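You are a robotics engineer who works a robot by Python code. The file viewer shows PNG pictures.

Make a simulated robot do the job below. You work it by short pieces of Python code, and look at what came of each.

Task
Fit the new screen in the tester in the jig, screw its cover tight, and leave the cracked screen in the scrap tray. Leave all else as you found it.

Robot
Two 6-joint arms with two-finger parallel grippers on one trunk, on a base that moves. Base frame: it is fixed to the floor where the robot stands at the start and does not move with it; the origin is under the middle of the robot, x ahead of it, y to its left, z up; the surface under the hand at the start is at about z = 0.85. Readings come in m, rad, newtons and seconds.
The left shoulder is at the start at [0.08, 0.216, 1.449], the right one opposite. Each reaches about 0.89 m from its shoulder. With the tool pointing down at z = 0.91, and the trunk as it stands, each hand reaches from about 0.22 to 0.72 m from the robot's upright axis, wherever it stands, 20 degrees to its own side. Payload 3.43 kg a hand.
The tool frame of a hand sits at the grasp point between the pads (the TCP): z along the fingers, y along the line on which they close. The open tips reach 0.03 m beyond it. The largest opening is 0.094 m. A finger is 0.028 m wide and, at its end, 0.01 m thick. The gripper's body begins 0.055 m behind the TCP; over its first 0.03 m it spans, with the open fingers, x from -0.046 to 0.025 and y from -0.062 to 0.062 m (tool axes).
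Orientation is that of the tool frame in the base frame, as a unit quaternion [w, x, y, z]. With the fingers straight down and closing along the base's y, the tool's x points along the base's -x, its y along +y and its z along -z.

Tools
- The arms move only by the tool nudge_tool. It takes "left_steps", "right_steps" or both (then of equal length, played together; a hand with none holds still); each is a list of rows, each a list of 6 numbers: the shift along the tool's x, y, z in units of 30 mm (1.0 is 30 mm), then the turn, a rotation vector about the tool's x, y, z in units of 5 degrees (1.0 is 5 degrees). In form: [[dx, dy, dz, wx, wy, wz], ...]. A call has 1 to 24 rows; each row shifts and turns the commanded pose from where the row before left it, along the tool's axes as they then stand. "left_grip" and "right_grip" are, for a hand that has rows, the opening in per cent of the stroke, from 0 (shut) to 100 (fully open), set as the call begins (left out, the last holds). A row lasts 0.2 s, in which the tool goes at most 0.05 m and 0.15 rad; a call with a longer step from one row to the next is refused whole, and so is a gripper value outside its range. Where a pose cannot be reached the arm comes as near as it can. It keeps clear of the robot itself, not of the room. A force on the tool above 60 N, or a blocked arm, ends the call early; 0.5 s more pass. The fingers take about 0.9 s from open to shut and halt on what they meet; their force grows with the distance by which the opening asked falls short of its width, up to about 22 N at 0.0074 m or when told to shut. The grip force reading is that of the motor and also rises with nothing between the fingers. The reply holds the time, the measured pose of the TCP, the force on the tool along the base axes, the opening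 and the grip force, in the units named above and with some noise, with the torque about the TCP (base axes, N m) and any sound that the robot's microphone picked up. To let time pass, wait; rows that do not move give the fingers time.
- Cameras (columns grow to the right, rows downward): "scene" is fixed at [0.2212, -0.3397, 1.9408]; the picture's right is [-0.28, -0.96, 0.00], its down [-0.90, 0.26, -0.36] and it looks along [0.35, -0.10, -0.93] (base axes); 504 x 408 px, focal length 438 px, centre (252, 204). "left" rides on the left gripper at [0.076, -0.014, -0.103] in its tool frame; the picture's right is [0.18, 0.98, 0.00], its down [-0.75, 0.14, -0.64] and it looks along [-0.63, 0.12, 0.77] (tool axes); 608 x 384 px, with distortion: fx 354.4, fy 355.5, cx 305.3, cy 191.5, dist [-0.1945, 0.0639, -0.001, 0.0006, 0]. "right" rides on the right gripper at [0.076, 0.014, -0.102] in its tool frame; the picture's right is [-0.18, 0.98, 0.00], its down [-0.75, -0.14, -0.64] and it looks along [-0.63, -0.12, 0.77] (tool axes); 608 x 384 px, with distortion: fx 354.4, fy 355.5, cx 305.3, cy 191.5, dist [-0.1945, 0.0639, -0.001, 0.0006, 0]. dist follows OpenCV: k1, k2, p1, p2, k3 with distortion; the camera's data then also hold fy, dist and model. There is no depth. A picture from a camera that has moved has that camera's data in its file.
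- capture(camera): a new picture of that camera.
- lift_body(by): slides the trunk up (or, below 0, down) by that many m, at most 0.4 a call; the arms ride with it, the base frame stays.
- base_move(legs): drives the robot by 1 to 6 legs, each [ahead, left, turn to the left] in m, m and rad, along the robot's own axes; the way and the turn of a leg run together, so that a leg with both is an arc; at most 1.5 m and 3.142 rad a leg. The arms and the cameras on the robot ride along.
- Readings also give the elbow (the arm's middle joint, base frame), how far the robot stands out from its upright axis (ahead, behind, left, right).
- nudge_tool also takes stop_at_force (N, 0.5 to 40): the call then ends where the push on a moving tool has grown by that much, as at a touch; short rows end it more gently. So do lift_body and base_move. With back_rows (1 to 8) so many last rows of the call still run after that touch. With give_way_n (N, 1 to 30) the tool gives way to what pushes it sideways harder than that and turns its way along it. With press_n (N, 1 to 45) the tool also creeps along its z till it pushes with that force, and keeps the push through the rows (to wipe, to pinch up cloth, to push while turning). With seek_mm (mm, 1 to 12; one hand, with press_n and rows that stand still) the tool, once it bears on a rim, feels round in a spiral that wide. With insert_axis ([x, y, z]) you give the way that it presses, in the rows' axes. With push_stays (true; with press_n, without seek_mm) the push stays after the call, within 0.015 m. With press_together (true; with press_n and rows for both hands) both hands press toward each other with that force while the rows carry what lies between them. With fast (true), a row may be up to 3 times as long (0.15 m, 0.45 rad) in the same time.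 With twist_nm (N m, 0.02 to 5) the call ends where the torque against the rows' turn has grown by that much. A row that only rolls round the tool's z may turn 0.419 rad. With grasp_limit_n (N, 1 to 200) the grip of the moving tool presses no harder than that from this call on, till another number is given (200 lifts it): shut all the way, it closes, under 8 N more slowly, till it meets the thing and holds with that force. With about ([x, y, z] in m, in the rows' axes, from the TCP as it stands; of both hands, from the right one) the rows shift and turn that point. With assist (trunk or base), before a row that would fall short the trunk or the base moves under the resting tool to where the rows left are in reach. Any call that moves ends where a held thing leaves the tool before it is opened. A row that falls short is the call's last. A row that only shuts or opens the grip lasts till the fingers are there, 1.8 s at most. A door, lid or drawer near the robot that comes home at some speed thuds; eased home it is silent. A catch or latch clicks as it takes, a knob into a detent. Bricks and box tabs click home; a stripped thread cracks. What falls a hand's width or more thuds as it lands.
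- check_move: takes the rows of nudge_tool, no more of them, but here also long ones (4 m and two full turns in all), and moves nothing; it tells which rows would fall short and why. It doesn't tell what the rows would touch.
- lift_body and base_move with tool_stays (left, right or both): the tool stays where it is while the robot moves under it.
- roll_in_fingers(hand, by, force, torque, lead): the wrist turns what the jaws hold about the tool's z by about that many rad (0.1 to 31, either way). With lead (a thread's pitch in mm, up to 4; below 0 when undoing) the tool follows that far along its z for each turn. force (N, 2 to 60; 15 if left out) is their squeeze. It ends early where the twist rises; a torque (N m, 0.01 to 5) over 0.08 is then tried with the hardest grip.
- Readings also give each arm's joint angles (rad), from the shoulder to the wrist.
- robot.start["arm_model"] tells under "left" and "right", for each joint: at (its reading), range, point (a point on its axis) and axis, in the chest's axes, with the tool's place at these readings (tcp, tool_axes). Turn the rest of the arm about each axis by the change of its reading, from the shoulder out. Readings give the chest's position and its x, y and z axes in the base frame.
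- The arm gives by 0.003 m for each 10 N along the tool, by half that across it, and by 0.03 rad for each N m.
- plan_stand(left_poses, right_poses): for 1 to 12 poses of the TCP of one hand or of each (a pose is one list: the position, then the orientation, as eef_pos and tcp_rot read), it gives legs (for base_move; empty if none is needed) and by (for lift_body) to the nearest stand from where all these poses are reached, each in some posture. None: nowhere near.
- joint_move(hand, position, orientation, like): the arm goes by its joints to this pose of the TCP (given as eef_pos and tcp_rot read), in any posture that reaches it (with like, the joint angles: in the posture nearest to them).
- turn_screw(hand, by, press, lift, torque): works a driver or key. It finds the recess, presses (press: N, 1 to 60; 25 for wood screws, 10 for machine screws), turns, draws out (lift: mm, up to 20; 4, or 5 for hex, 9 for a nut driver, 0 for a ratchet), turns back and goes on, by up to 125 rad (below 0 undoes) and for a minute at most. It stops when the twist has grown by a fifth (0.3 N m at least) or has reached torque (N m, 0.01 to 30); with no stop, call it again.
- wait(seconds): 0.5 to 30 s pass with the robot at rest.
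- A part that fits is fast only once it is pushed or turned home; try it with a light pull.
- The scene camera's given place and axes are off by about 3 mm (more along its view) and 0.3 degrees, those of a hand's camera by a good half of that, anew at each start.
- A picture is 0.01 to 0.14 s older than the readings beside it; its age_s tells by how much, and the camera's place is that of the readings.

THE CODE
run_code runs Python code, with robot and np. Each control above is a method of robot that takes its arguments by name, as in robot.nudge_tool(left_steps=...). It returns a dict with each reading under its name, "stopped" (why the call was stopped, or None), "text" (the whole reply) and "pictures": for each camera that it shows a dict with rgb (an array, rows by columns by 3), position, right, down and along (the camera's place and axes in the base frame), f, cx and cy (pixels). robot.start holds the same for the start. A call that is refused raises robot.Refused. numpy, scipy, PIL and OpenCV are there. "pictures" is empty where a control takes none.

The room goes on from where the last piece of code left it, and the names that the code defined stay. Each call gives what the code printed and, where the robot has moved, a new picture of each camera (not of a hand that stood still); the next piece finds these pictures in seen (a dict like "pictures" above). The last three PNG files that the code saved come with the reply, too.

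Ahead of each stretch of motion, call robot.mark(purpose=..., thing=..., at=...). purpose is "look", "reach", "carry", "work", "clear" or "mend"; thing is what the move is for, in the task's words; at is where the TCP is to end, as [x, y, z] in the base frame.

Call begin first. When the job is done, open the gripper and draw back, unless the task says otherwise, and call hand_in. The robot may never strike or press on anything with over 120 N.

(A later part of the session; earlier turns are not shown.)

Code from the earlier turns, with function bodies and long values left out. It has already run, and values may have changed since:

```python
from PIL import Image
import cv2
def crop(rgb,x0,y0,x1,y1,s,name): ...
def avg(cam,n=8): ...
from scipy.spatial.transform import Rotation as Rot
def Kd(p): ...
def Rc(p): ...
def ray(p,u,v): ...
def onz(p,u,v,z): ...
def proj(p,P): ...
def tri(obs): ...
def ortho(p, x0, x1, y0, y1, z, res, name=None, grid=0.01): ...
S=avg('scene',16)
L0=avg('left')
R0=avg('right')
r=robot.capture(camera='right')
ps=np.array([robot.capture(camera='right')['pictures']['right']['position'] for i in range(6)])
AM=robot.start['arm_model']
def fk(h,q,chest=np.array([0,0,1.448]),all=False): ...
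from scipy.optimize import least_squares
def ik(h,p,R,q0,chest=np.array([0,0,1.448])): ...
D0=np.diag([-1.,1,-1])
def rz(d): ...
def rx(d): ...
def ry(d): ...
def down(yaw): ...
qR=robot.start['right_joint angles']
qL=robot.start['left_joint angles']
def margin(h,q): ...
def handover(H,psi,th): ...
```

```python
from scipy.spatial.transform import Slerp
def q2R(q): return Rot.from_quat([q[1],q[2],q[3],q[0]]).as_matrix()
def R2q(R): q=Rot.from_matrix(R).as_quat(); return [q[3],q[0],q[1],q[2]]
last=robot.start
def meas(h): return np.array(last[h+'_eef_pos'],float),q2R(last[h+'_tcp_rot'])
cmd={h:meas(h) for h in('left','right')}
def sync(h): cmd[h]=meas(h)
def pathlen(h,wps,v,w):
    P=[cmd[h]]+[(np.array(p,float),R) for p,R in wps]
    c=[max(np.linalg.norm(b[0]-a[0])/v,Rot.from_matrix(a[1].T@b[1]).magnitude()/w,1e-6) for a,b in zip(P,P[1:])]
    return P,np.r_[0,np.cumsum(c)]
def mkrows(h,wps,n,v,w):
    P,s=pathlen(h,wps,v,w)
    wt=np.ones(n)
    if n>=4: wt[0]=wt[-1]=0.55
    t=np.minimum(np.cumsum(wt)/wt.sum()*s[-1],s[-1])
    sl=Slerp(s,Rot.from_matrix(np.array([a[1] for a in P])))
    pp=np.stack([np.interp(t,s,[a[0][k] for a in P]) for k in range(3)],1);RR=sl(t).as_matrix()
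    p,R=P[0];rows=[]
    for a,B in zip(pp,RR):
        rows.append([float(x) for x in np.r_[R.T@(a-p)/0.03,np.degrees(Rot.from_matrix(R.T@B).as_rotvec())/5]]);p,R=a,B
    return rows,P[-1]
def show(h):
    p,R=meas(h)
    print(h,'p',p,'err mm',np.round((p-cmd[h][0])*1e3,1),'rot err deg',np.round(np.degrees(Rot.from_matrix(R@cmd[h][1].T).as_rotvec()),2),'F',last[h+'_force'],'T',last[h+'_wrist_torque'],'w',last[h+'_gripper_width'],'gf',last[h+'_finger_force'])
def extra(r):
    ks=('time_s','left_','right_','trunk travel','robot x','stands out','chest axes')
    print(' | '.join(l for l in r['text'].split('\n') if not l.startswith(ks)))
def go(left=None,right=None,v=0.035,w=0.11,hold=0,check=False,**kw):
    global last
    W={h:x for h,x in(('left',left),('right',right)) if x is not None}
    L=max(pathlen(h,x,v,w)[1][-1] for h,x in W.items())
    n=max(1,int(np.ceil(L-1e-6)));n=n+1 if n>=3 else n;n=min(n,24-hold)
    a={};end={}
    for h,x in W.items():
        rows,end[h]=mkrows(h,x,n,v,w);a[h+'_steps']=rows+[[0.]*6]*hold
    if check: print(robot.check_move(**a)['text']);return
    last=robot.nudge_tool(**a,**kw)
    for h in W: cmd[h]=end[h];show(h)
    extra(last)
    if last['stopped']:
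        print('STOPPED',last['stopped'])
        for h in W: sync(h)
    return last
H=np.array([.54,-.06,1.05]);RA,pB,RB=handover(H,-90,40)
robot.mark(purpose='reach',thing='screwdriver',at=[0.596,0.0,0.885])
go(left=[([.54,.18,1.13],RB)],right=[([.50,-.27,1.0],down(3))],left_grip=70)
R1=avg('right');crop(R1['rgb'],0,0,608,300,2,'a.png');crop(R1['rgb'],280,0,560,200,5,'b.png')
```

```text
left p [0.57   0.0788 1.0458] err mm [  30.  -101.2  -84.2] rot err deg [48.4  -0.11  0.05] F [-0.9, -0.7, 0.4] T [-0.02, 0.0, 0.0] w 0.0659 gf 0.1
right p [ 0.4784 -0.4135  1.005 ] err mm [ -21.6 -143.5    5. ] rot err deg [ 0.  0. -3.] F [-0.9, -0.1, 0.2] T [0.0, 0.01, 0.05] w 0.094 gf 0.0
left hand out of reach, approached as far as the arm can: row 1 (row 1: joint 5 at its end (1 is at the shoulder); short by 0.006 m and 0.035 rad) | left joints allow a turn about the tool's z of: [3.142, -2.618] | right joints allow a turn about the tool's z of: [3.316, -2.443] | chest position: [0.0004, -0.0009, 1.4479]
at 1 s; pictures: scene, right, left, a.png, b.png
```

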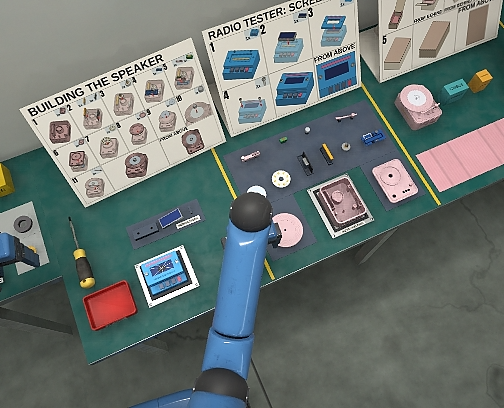

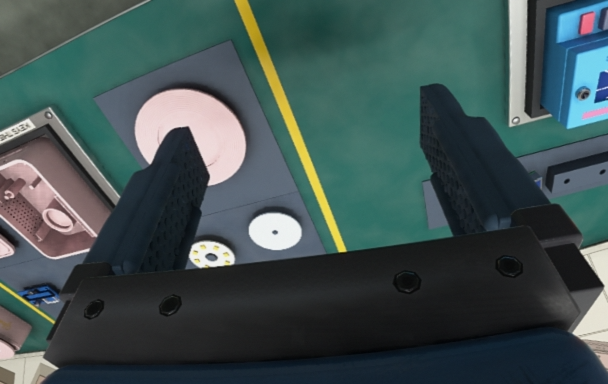

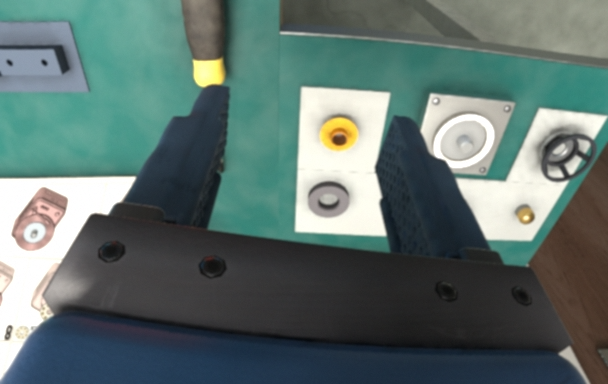

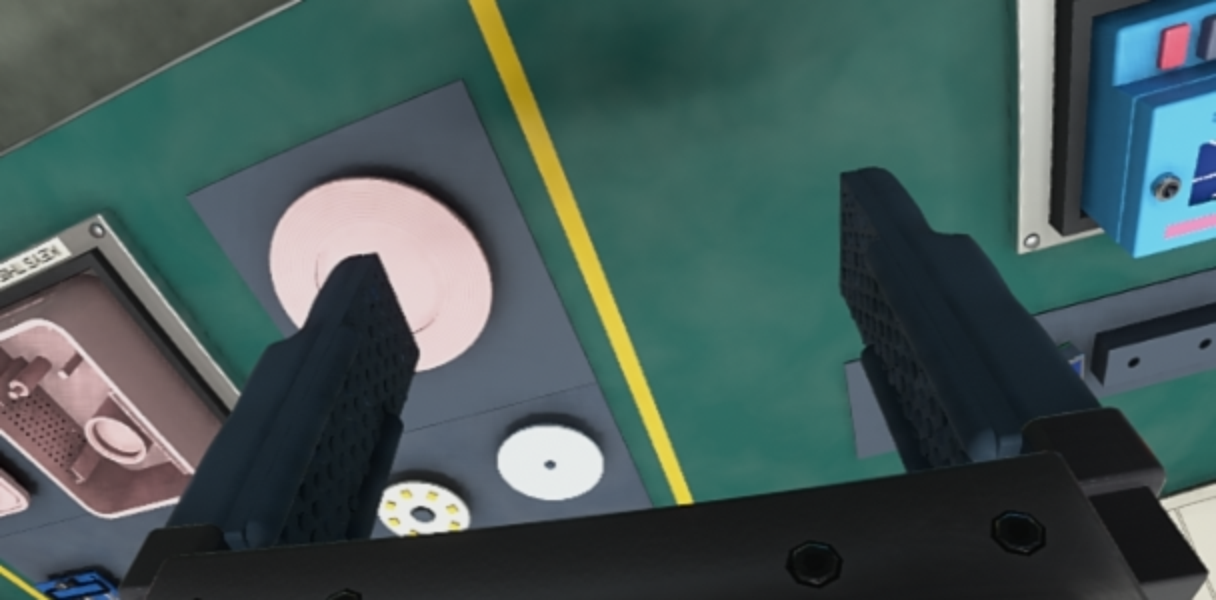

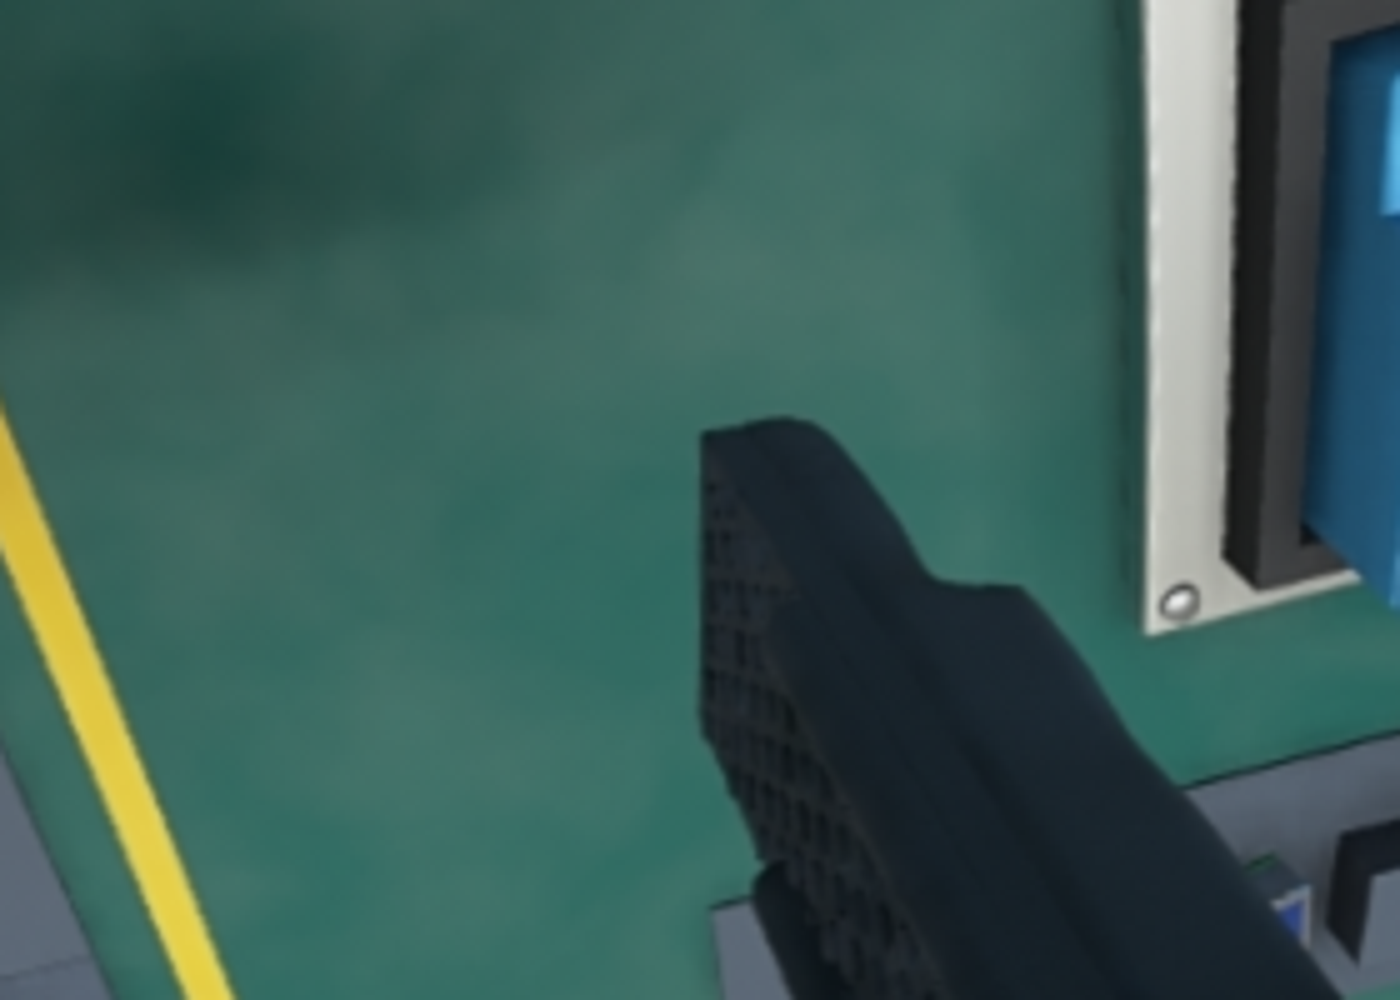

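```python
sync('left');sync('right')
def chest(): return np.array([0,0,last['chest position'][2]])
def pathik(h,wps,n=12,q0=None,start=None,ch=None):
    sv=cmd[h]
    if start is not None: cmd[h]=start
    rows,_=mkrows(h,wps,n,.035,.11);p,R=cmd[h];cmd[h]=sv
    q=last[h+'_joint angles'] if q0 is None else q0;ms=[]
    for r in rows:
        r=np.array(r);p=p+R@r[:3]*.03;R=R@Rot.from_rotvec(np.radians(r[3:]*5)).as_matrix()
        q,e=ik(h,p,R,q,chest() if ch is None else ch);ms.append(margin(h,q)-e*5)
    return np.round(ms,2),np.round(q,2)
for th in (30,35,40):
    RA,pB,RB=handover([.54,-.06,1.03],-90,th);print(th,pB,ik('right',np.array([.54,-.06,1.03]),RA,[0,0.4,0,1.4,0,-1.6,1.5]))
    for p in ([.56,.16,1.04],[.58,.16,1.05],[.6,.17,1.06]):
        print(p,pathik('left',[(p,RB)]))
    print('pre',pathik('left',[(pB-RB[:,2]*.075,RB),(pB,RB)],start=(np.array([.58,.16,1.05]),RB)))
go(left=[([.58,.16,1.04],RB)],right=[([.50,-.27,1.0],down(3))],check=True)
go(right=[([.51,-.27,.99],down(3))],check=True)
```

```text
30 [ 0.54   -0.0092  1.042 ] (array([-0.1148,  0.3408,  0.    ,  1.626 ,  0.5442, -1.8561,  1.8718]), np.float64(3.0985047005661695e-08))
[0.56, 0.16, 1.04] (array([0.01, 0.02, 0.04, 0.05, 0.07, 0.09, 0.11, 0.12, 0.13, 0.14, 0.14, 0.14]), array([ 0.25,  0.4 ,  0.  ,  1.33,  1.07, -1.86,  0.02]))
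[0.58, 0.16, 1.05] (array([0.01, 0.02, 0.04, 0.06, 0.07, 0.09, 0.11, 0.12, 0.14, 0.15, 0.15, 0.15]), array([ 0.24,  0.46,  0.  ,  1.26,  1.07, -1.85,  0.02]))
[0.6, 0.17, 1.06] (array([0.01, 0.02, 0.04, 0.06, 0.07, 0.09, 0.11, 0.12, 0.13, 0.14, 0.15, 0.15]), array([ 0.25,  0.54,  0.  ,  1.17,  1.06, -1.85, -0.  ]))
pre (array([0.16, 0.17, 0.18, 0.19, 0.21, 0.22, 0.24, 0.28, 0.31, 0.35, 0.39, 0.42]), array([-0.1 ,  0.31,  0.  ,  1.48,  1.04, -1.59,  0.23]))
35 [ 0.54   -0.0104  1.0464] (array([-0.0824,  0.3298,  0.    ,  1.6115,  0.6322, -1.8264,  1.8542]), np.float64(5.6256437570723235e-14))
[0.56, 0.16, 1.04] (array([0.  , 0.02, 0.03, 0.05, 0.06, 0.08, 0.09, 0.11, 0.12, 0.12, 0.13, 0.13]), array([ 0.23,  0.4 ,  0.  ,  1.38,  0.99, -1.88,  0.04]))
[0.58, 0.16, 1.05] (array([0.01, 0.02, 0.03, 0.05, 0.06, 0.08, 0.1 , 0.11, 0.12, 0.13, 0.14, 0.14]), array([ 0.22,  0.46,  0.  ,  1.31,  0.99, -1.87,  0.04]))
[0.6, 0.17, 1.06] (array([0.01, 0.02, 0.03, 0.05, 0.06, 0.08, 0.09, 0.11, 0.12, 0.13, 0.14, 0.14]), array([ 0.23,  0.53,  0.  ,  1.23,  0.99, -1.87,  0.03]))
pre (array([0.14, 0.15, 0.16, 0.17, 0.18, 0.19, 0.2 , 0.23, 0.27, 0.32, 0.36, 0.38]), array([-0.13,  0.32,  0.  ,  1.52,  0.95, -1.62,  0.29]))
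40 [ 0.54   -0.0121  1.0506] (array([-0.0517,  0.32  ,  0.    ,  1.591 ,  0.7192, -1.7972,  1.8322]), np.float64(6.163408704086664e-13))
[0.56, 0.16, 1.04] (array([0.  , 0.02, 0.03, 0.04, 0.05, 0.07, 0.08, 0.09, 0.1 , 0.11, 0.11, 0.12]), array([ 0.21,  0.4 ,  0.  ,  1.43,  0.91, -1.89,  0.07]))
[0.58, 0.16, 1.05] (array([0.  , 0.02, 0.03, 0.04, 0.06, 0.07, 0.08, 0.09, 0.11, 0.11, 0.12, 0.13]), array([ 0.2 ,  0.46,  0.  ,  1.36,  0.91, -1.88,  0.07]))
[0.6, 0.17, 1.06] (array([0.  , 0.02, 0.03, 0.04, 0.05, 0.07, 0.08, 0.09, 0.1 , 0.11, 0.12, 0.13]), array([ 0.21,  0.53,  0.  ,  1.28,  0.91, -1.88,  0.05]))
pre (array([0.13, 0.13, 0.13, 0.14, 0.14, 0.15, 0.16, 0.18, 0.23, 0.27, 0.32, 0.34]), array([-0.15,  0.33,  0.  ,  1.56,  0.86, -1.66,  0.34]))
every row is in reach
every row is in reach
at 1 s; pictures: scene
```

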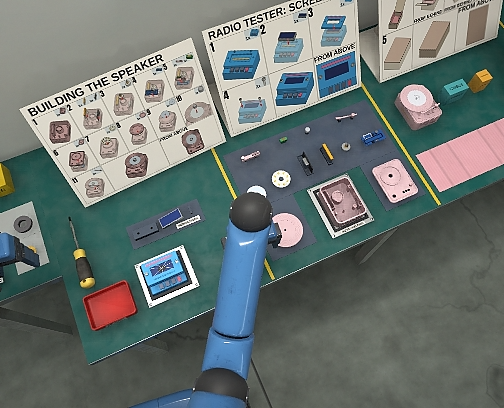

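```python
def go(left=None,right=None,v=0.035,w=0.11,hold=0,check=False,**kw):
    global last
    W={h:x for h,x in(('left',left),('right',right)) if x is not None}
    L=max(pathlen(h,x,v,w)[1][-1] for h,x in W.items())
    n=max(1,int(np.ceil(L-1e-6)));n=n+1 if n>=3 else n;n=min(n,24-hold)
    a={};end={}
    for h,x in W.items():
        rows,end[h]=mkrows(h,x,n,v,w);a[h+'_steps']=rows+[[0.]*6]*hold
    t=robot.check_move(**a)['text']
    if check: print(t);return
    if 'every row is in reach' not in t: raise Exception(t)
    last=robot.nudge_tool(**a,**kw)
    for h in W: cmd[h]=end[h];show(h)
    extra(last)
    if last['stopped'] or 'out of reach' in last['text']:
        print('STOPPED',last['stopped'])
        for h in W: sync(h)
        if 'stop_at_force' not in kw and 'press_n' not in kw and 'twist_nm' not in kw: raise Exception('stopped')
    return last
def snap(cam,n=8):
    p=avg(cam,n);p['L']=meas('left');p['R']=meas('right');p['cL']=cmd['left'];p['cR']=cmd['right'];p['cam']=cam;return p
H=np.array([.54,-.06,1.04]);RA,pB,RB=handover(H,-90,35)
robot.mark(purpose='reach',thing='screwdriver',at=[0.596,0.0,0.885])
go(left=[([.58,.18,1.05],RB)],right=[([.505,-.25,0.985],down(3))])
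R2=snap('right');crop(R2['rgb'],0,0,608,300,2,'a.png');crop(R2['rgb'],260,0,540,200,5,'b.png')
for p in (R0,R1,R2): print(p['position'],p['right'],p['down'])
print(R2['R'][1].T@(R2['position']-R2['R'][0]), Rc(R2)@R2['R'][1])
```

```text
left p [0.5789 0.1814 1.0508] err mm [-1.1  1.4  0.8] rot err deg [-0.38 -0.05  0.15] F [-0.6, -0.4, 0.3] T [0.0, 0.03, 0.0] w 0.0659 gf 0.0
right p [ 0.5053 -0.2493  0.9844] err mm [ 0.3  0.7 -0.6] rot err deg [-0.    0.11  0.21] F [0.4, -0.3, 0.3] T [0.01, -0.03, -0.02] w 0.094 gf 0.2
left joints allow a turn about the tool's z of: [2.967, -2.967] | right joints allow a turn about the tool's z of: [3.142, -2.793] | chest position: [0.0003, -0.0002, 1.4479]
[ 0.4023 -0.4088  1.1094] [ 0.1848  0.9828 -0.0009] [ 0.7547 -0.1413  0.6407]
[ 0.4024 -0.399   1.107 ] [0.1831 0.9831 0.0012] [ 0.7554 -0.1416  0.6397]
[ 0.4282 -0.2402  1.0886] [0.13   0.9916 0.0002] [ 0.762  -0.1     0.6398]
[ 0.0767  0.0134 -0.104 ] [[-0.1853  0.9828 -0.0005]
 [-0.7539 -0.1424 -0.6413]
 [-0.6303 -0.1184  0.7673]]
at 3 s; pictures: scene, right, left, a.png, b.png
```

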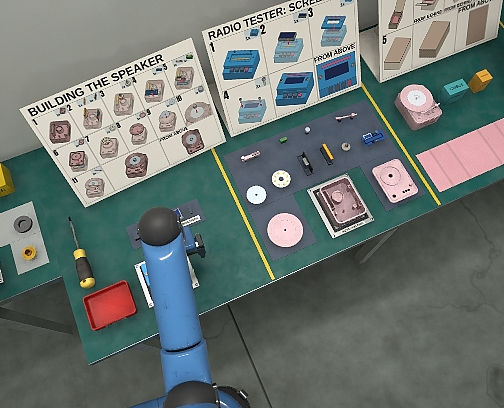

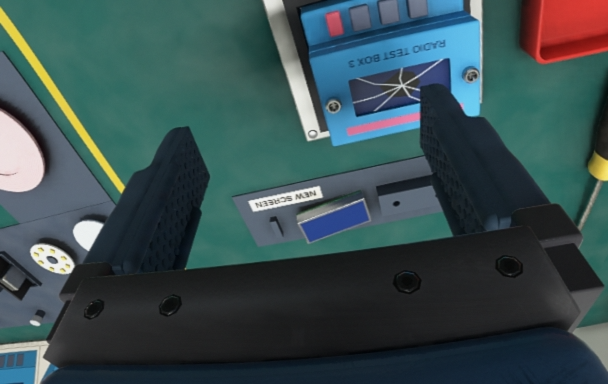

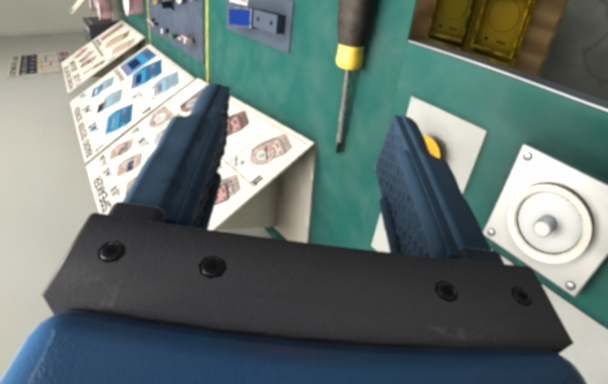

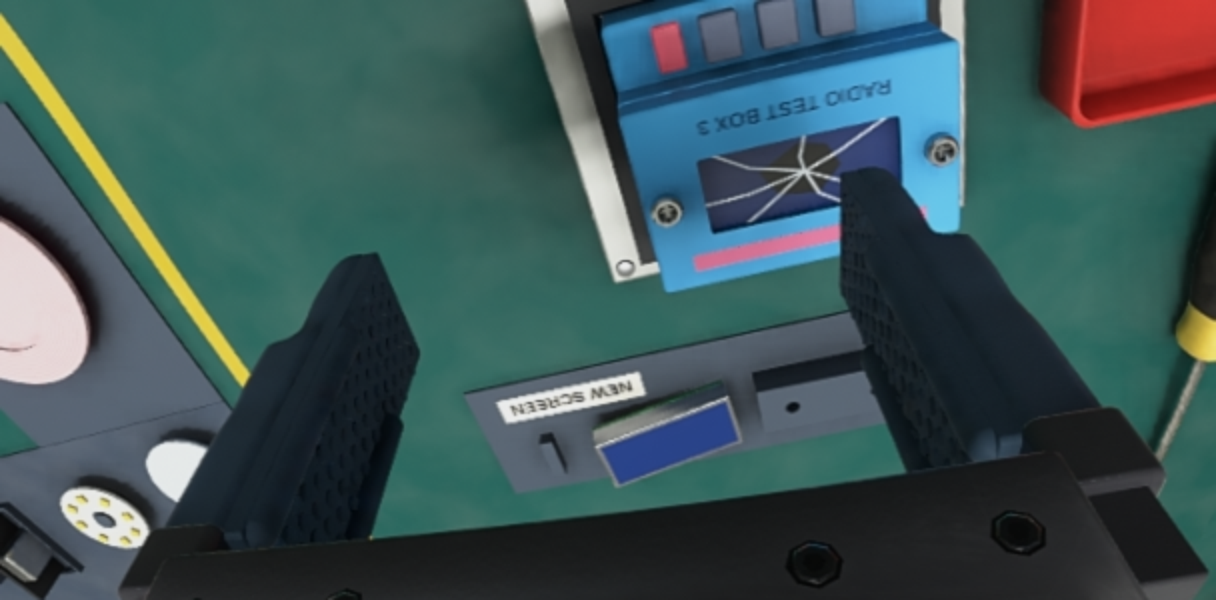

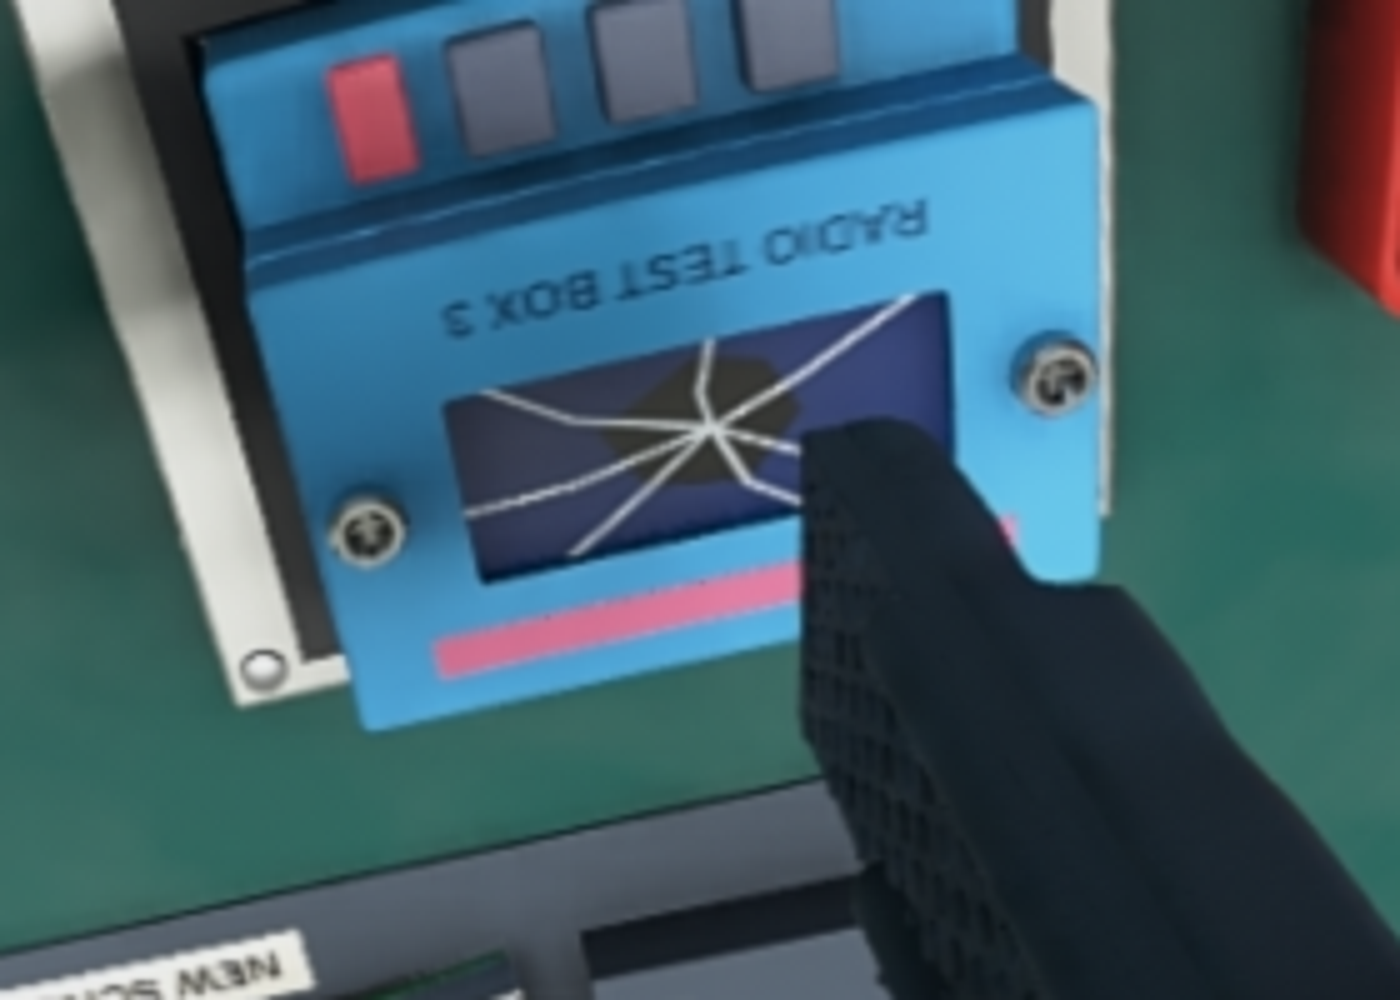

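```python
L1=snap('left')
go(right=[([.515,-.13,0.98],down(5))])
R3=snap('right');crop(R3['rgb'],100,0,380,280,4,'a.png');crop(R2['rgb'],220,165,440,255,6,'b.png')
```

```text
right p [ 0.5162 -0.129   0.98  ] err mm [1.2 1.  0. ] rot err deg [0.11 0.   0.04] F [-0.3, 0.3, 0.5] T [0.0, -0.01, -0.01] w 0.094 gf 0.1
right joints allow a turn about the tool's z of: [2.793, -2.967] | chest position: [0.0003, 0.0001, 1.4479]
at 5 s; pictures: scene, right, a.png, b.png
```

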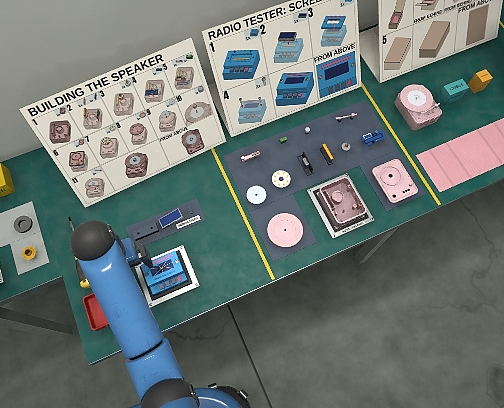

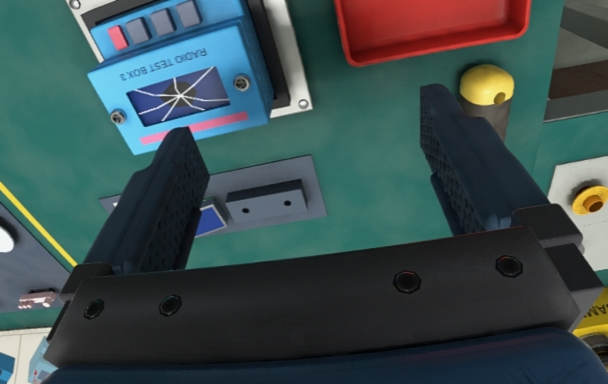

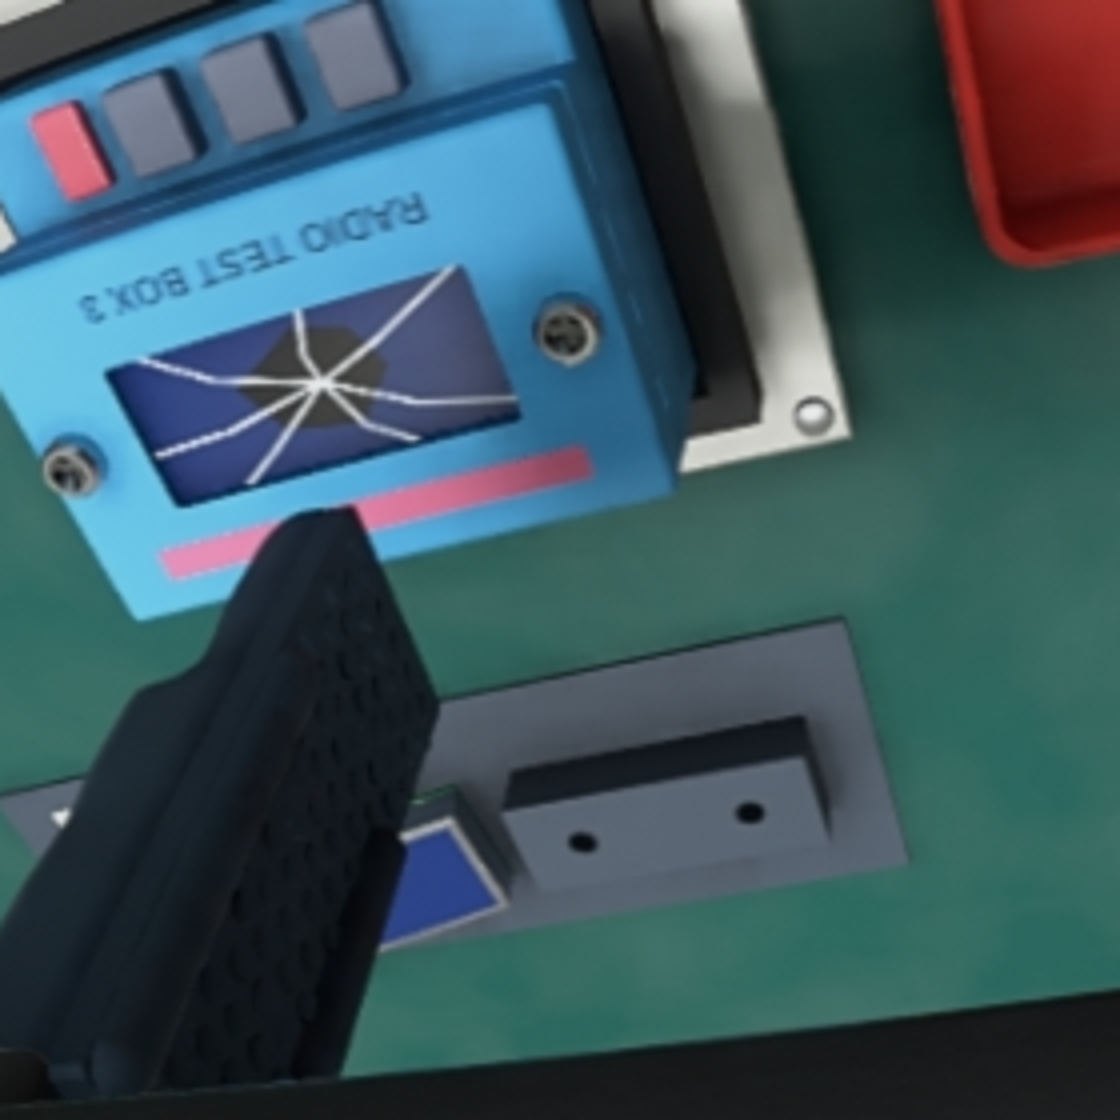

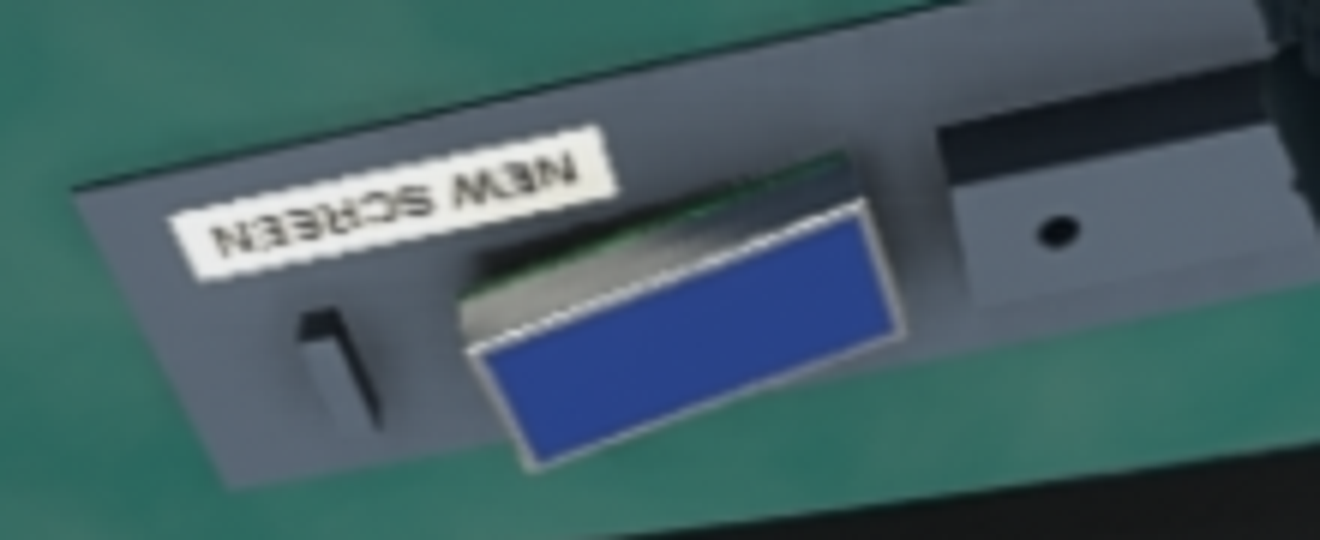

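```python
def U(p,x0,y0,s): return lambda a,b:(p,x0+a/s-.5,y0+b/s-.5)
a2=U(R2,260,0,5);b2=U(R2,220,165,6);a3=U(R3,100,0,4);c0=U(R0,408,0,5)
obs={'screwR':[a2(367,535),a3(70,470),c0(948,463)],'screwL':[a2(1061,379),a3(567,335)],
'winNR':[a2(443,401),a3(105,369)],'winNL':[a2(946,290),a3(464,264)],'winFR':[a2(481,585),a3(179,507)],
'covFR':[a2(365,732),a3(136,622),c0(857,640)],'covNL':[a2(1096,100),a3(550,101)],'crack':[a2(711,428),a3(322,383)],
'pinkA':[a2(433,642),a3(158,553)],'pinkB':[a2(442,680),a3(172,581),c0(934,591)],
'holeR':[b2(1058,231),a3(582.5,842),c0(839,899)],'scrNL':[b2(864,198),a3(454,815),c0(715,880)],'scrFL':[b2(907,335),a3(509,904)],
'blkbot':[b2(937,129),a3(511,772),c0(745,828)],'blktop':[b2(951,188),a3(501,809),c0(779,868)]}
for k,o in obs.items(): print(k,*tri(o),tri(o[:2])[0])
sc=U(S,50,180,6)
print('scrNR',tri([b2(464,350),sc(797,222)]),'scrFR',tri([b2(531,474),sc(769,167)]),'scrNL',tri([b2(864,198),sc(677,291)]))
crop(L1['rgb'],215,0,395,160,6,'a.png');crop(R3['rgb'],430,40,550,160,6,'b.png')
```

```text
screwR [ 0.5159 -0.2364  0.9128] [array([0.2, 0. ]), array([-0.1,  0. ]), array([-0.1, -0.1])] [ 0.516  -0.2365  0.9125]
screwL [ 0.5055 -0.1608  0.9131] [array([-0. ,  0.7]), array([-0. , -0.7])] [ 0.5055 -0.1608  0.9131]
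winNR [ 0.5031 -0.2271  0.9092] [array([0. , 0.3]), array([-0.1, -0.3])] [ 0.5031 -0.2271  0.9092]
winNL [ 0.496  -0.1731  0.9091] [array([-0. ,  0.4]), array([-0. , -0.4])] [ 0.496  -0.1731  0.9091]
winFR [ 0.5256 -0.2241  0.9091] [array([0. , 0.2]), array([-0. , -0.2])] [ 0.5256 -0.2241  0.9091]
covFR [ 0.5439 -0.2388  0.9094] [array([0.3, 0.9]), array([-0.2, -0.3]), array([-0.1, -0.5])] [ 0.544  -0.2389  0.909 ]
covNL [ 0.4774 -0.1583  0.9079] [array([-0. ,  0.4]), array([-0. , -0.4])] [ 0.4774 -0.1583  0.9079]
crack [ 0.5105 -0.1976  0.9067] [array([0. , 0.5]), array([-0.1, -0.5])] [ 0.5105 -0.1976  0.9067]
pinkA [ 0.5323 -0.2301  0.9095] [array([0. , 0.5]), array([-0.1, -0.5])] [ 0.5323 -0.2301  0.9095]
pinkB [ 0.5372 -0.2294  0.91  ] [array([-0.1,  0.6]), array([ 0. , -0.2]), array([ 0.1, -0.3])] [ 0.537  -0.2294  0.9101]
holeR [ 0.6313 -0.1903  0.8701] [array([0.2, 0.4]), array([-0.1, -0.3]), array([-0. , -0.1])] [ 0.6315 -0.1903  0.8698]
scrNL [ 0.624  -0.2168  0.8673] [array([0.4, 0.3]), array([-0.2, -0.1]), array([-0.2, -0.2])] [ 0.6247 -0.217   0.8663]
scrFL [ 0.651  -0.2114  0.8673] [array([ 0., -0.]), array([-0., -0.])] [ 0.651  -0.2114  0.8673]
blkbot [ 0.6215 -0.2054  0.8572] [array([0.1, 0.4]), array([-0. , -0.5]), array([0. , 0.1])] [ 0.6216 -0.2054  0.8572]
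blktop [ 0.6215 -0.2054  0.8695] [array([0. , 0.1]), array([ 0., -0.]), array([ 0. , -0.1])] [ 0.6215 -0.2054  0.8695]
scrNR (array([ 0.6308, -0.2728,  0.8826]), [array([1.1, 0.3]), array([0.4, 0.1])]) scrFR (array([ 0.6596, -0.2669,  0.8803]), [array([1.4, 0.3]), array([0.5, 0. ])]) scrNL (array([ 0.6183, -0.2164,  0.8734]), [array([ 1.7, -0. ]), array([ 0.5, -0.1])])
at 5 s; pictures: a.png, b.png
```

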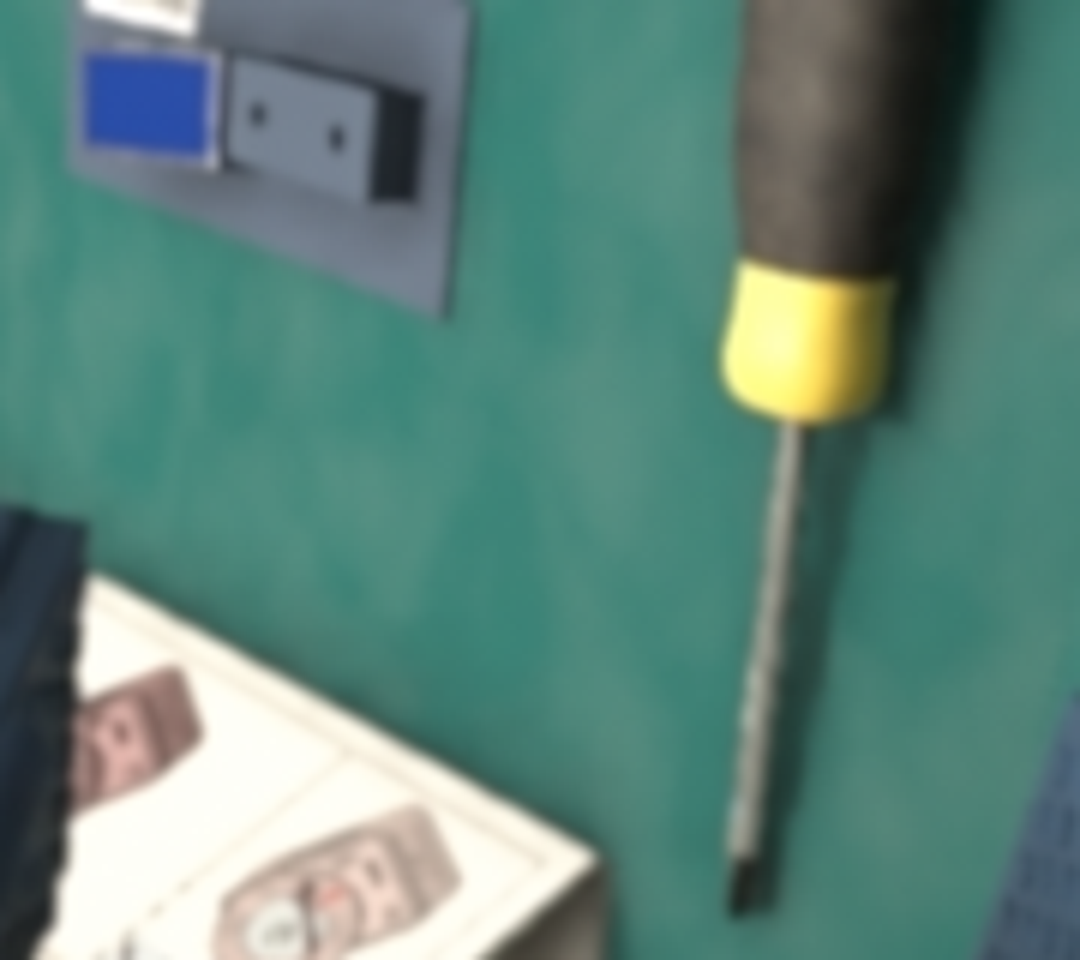

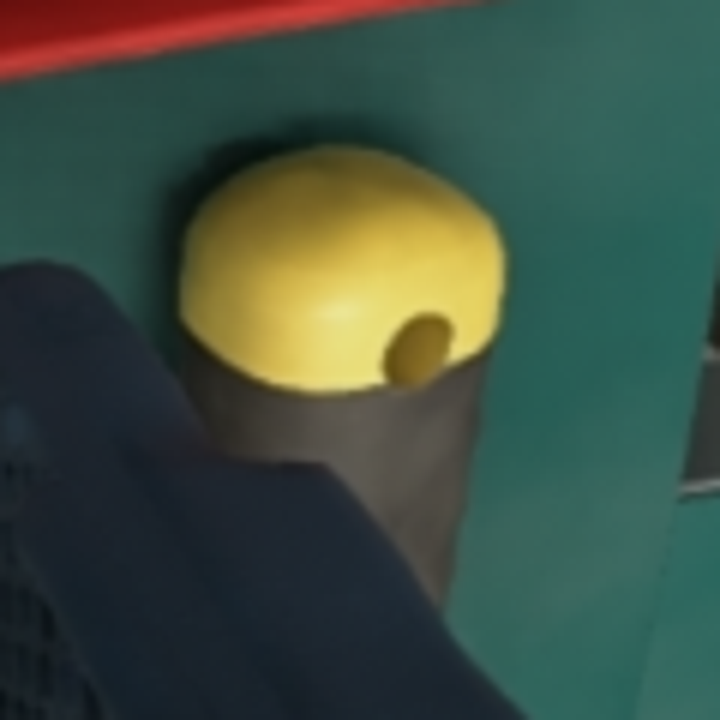

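```python
def ontool(p,u,v,ax,val,h=None):
    h=h or ('R' if p['cam']=='right' else 'L');t,R=p[h]
    o=R.T@(p['position']-t);r=R.T@ray(p,u,v);return o+r*(val-o[ax])/r[ax]
for uv in [(188,127),(209,176),(201,210),(186,270),(175,163)]: print(uv,ontool(R3,*uv,1,-.047))
for uv in [(420,86),(420,147),(433,174),(452,235)]: print(uv,ontool(R3,*uv,1,.047))
l1=U(L1,215,0,6)
print('tip',tri([(L0,218.0,174.2),l1(737,917)]),tri([(L0,160+345/6-.5,991/6-.5),l1(743,856)]))
go(right=[([.585,-.003,0.955],down(6.7))],right_grip=70)
R4=snap('right');L2=snap('left')
ortho(R4,0.53,0.74,-0.06,0.06,0.869,0.0002,'a.png',0.02);crop(R4['rgb'],150,0,470,270,4,'b.png')
```

```text
(188, 127) [ 0.0157 -0.047   0.0232]
(209, 176) [-0.0104 -0.047   0.023 ]
(201, 210) [-0.0127 -0.047   0.0027]
(186, 270) [-0.0149 -0.047  -0.0271]
(175, 163) [ 0.0132 -0.047   0.0008]
(420, 86) [0.0184 0.047  0.0188]
(420, 147) [-0.0089  0.047   0.0184]
(433, 174) [-0.0081  0.047  -0.0011]
(452, 235) [-0.0145  0.047  -0.0263]
tip (array([0.7285, 0.0125, 0.8522]), [array([ 0. , -0.2]), array([-0.1,  0.1])]) (array([0.7143, 0.0115, 0.8544]), [array([ 0. , -0.4]), array([-0.2,  0.2])])
right p [ 0.5854 -0.0018  0.9552] err mm [0.4 1.2 0.2] rot err deg [0.   0.   0.07] F [0.8, -0.1, 0.3] T [0.02, -0.02, 0.01] w 0.066 gf 0.1
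right joints allow a turn about the tool's z of: [2.618, -3.142] | chest position: [0.0003, -0.0001, 1.4479]
at 7 s; pictures: scene, right, a.png, b.png
```

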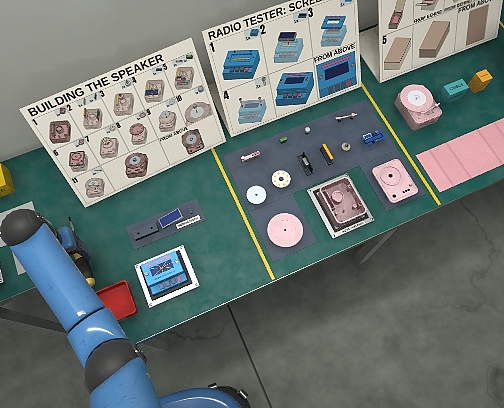

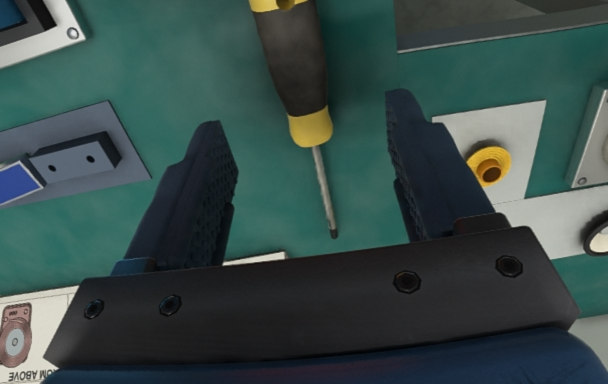

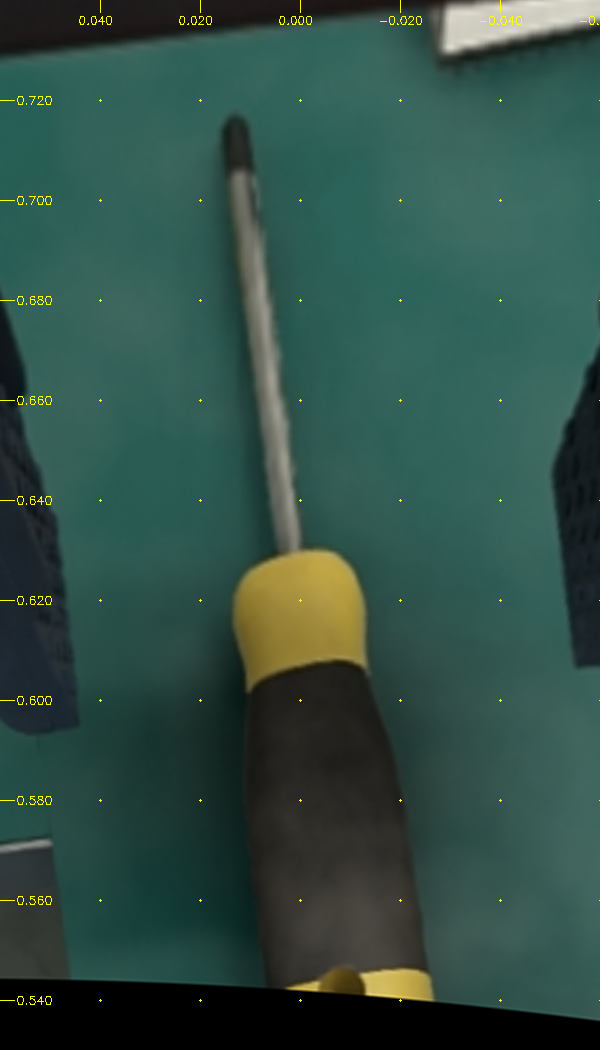

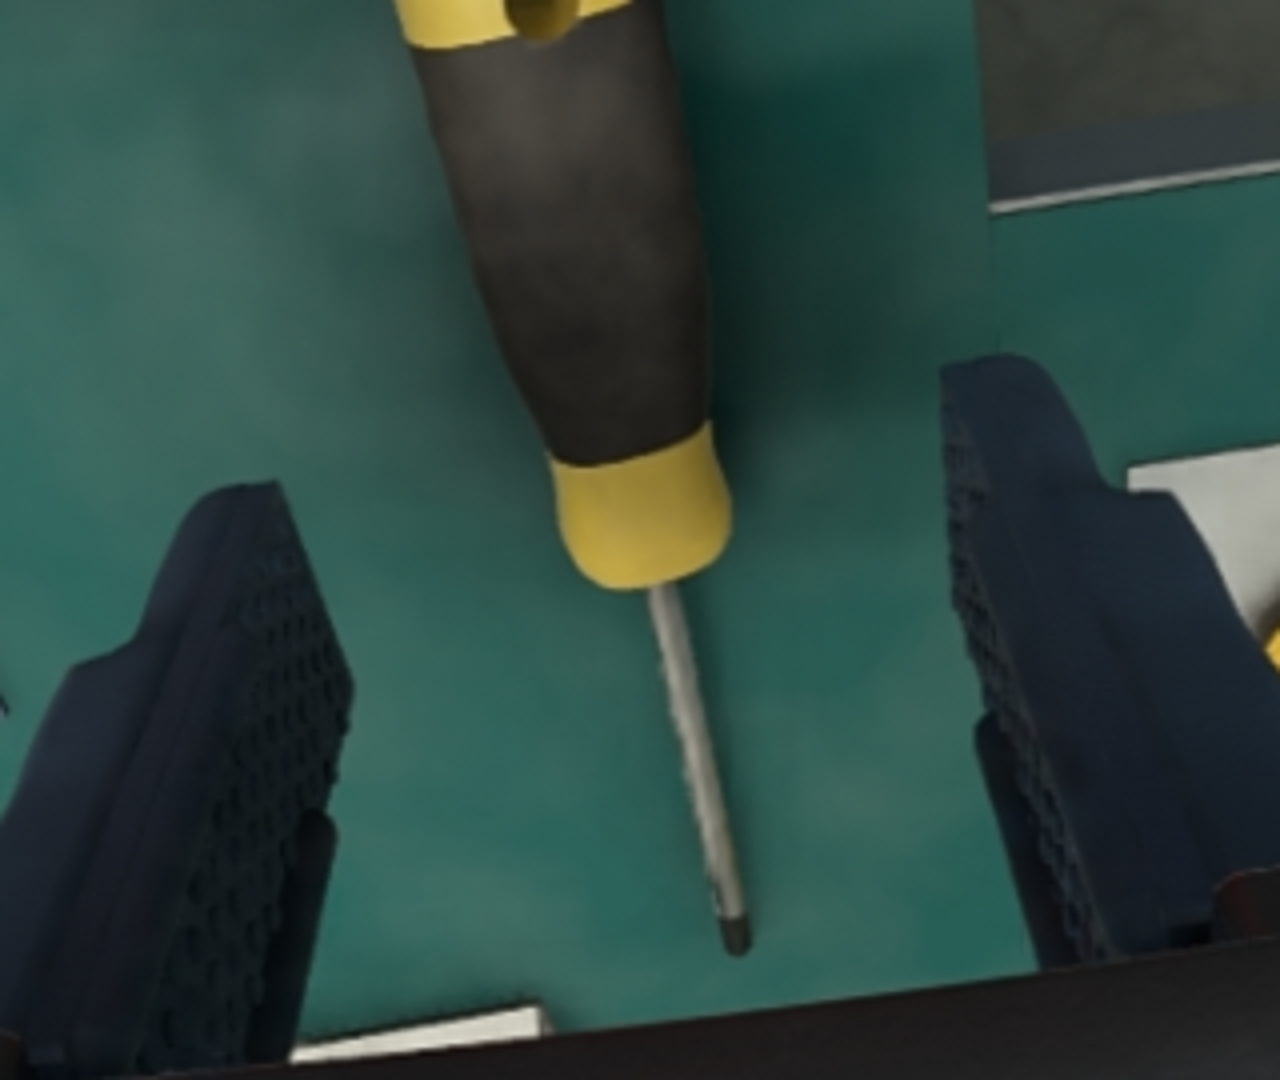

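```python
for p in (R2,R3,R4):
    c,Rr=p['cR'];print(Rr.T@(p['position']-c),p['R'][1].T@(p['position']-p['R'][0]),(Rc(p)@Rr).ravel())
b4=U(R4,150,0,4)
print(tri([b4(739,956),l1(737,917)]),tri([b4(733,919),l1(743,856)]))
def tiles(items,name,r=10,s=14,cols=4):
    T=[]
    for p,u,v in items:
        M=np.array([[1/s,0,u-r],[0,1/s,v-r]]);t=cv2.warpAffine(p['rgb'],M,(2*r*s,2*r*s),flags=cv2.INTER_CUBIC|cv2.WARP_INVERSE_MAP).astype(float)
        t=((t-t.min())/(t.max()-t.min()+1e-6)*255).astype(np.uint8).copy()
        c=r*s
        for k in range(-r,r+1,2):
            cv2.circle(t,(c+k*s,c),1,(255,0,0),-1);cv2.circle(t,(c,c+k*s),1,(255,0,0),-1)
        cv2.putText(t,'%.1f,%.1f'%(u,v),(3,12),0,0.4,(255,255,0),1);t[-1]=255;t[:,-1]=255;T.append(t)
    while len(T)%cols:T.append(np.zeros_like(T[0]))
    Image.fromarray(np.vstack([np.hstack(T[i:i+cols]) for i in range(0,len(T),cols)])).save(name)
tiles([(R3,188,126),(R3,209,176),(R3,420,86),(R3,420,147),(R4,218.5,119.5),(R4,238,171),(R4,385,91),(R4,387,151)],'a.png')
tiles([(L0,194,82),(L0,194,143),(L0,441,124),(L0,404,172),(L0,424,122),(L1,229,87),(L1,227,147),(L1,394,116),(L1,375,167),(L2,229,87),(L2,227,147),(L2,375,167)],'b.png')
crop(L2['rgb'],0,0,608,384,2,'c.png')
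```

```text
[ 0.0762  0.0138 -0.1036] [ 0.0767  0.0134 -0.104 ] [-0.1817  0.9834 -0.0002 -0.7557 -0.1397 -0.6398 -0.6292 -0.1161  0.7686]
[ 0.0761  0.0151 -0.1043] [ 0.0773  0.0145 -0.1043] [-0.1833  0.9831 -0.0016 -0.7531 -0.1415 -0.6424 -0.6318 -0.1165  0.7663]
[ 0.0759  0.0163 -0.1038] [ 0.0764  0.0152 -0.1036] [-0.1835  0.9831  0.     -0.7525 -0.1403 -0.6435 -0.6326 -0.118   0.7655]
(array([0.728 , 0.0141, 0.8558]), [array([ 0.4, -2.7]), array([-1.6,  1.1])]) (array([0.7141, 0.0129, 0.858 ]), [array([ 0.4, -3.1]), array([-1.7,  1.3])])
at 7 s; pictures: a.png, b.png, c.png
```

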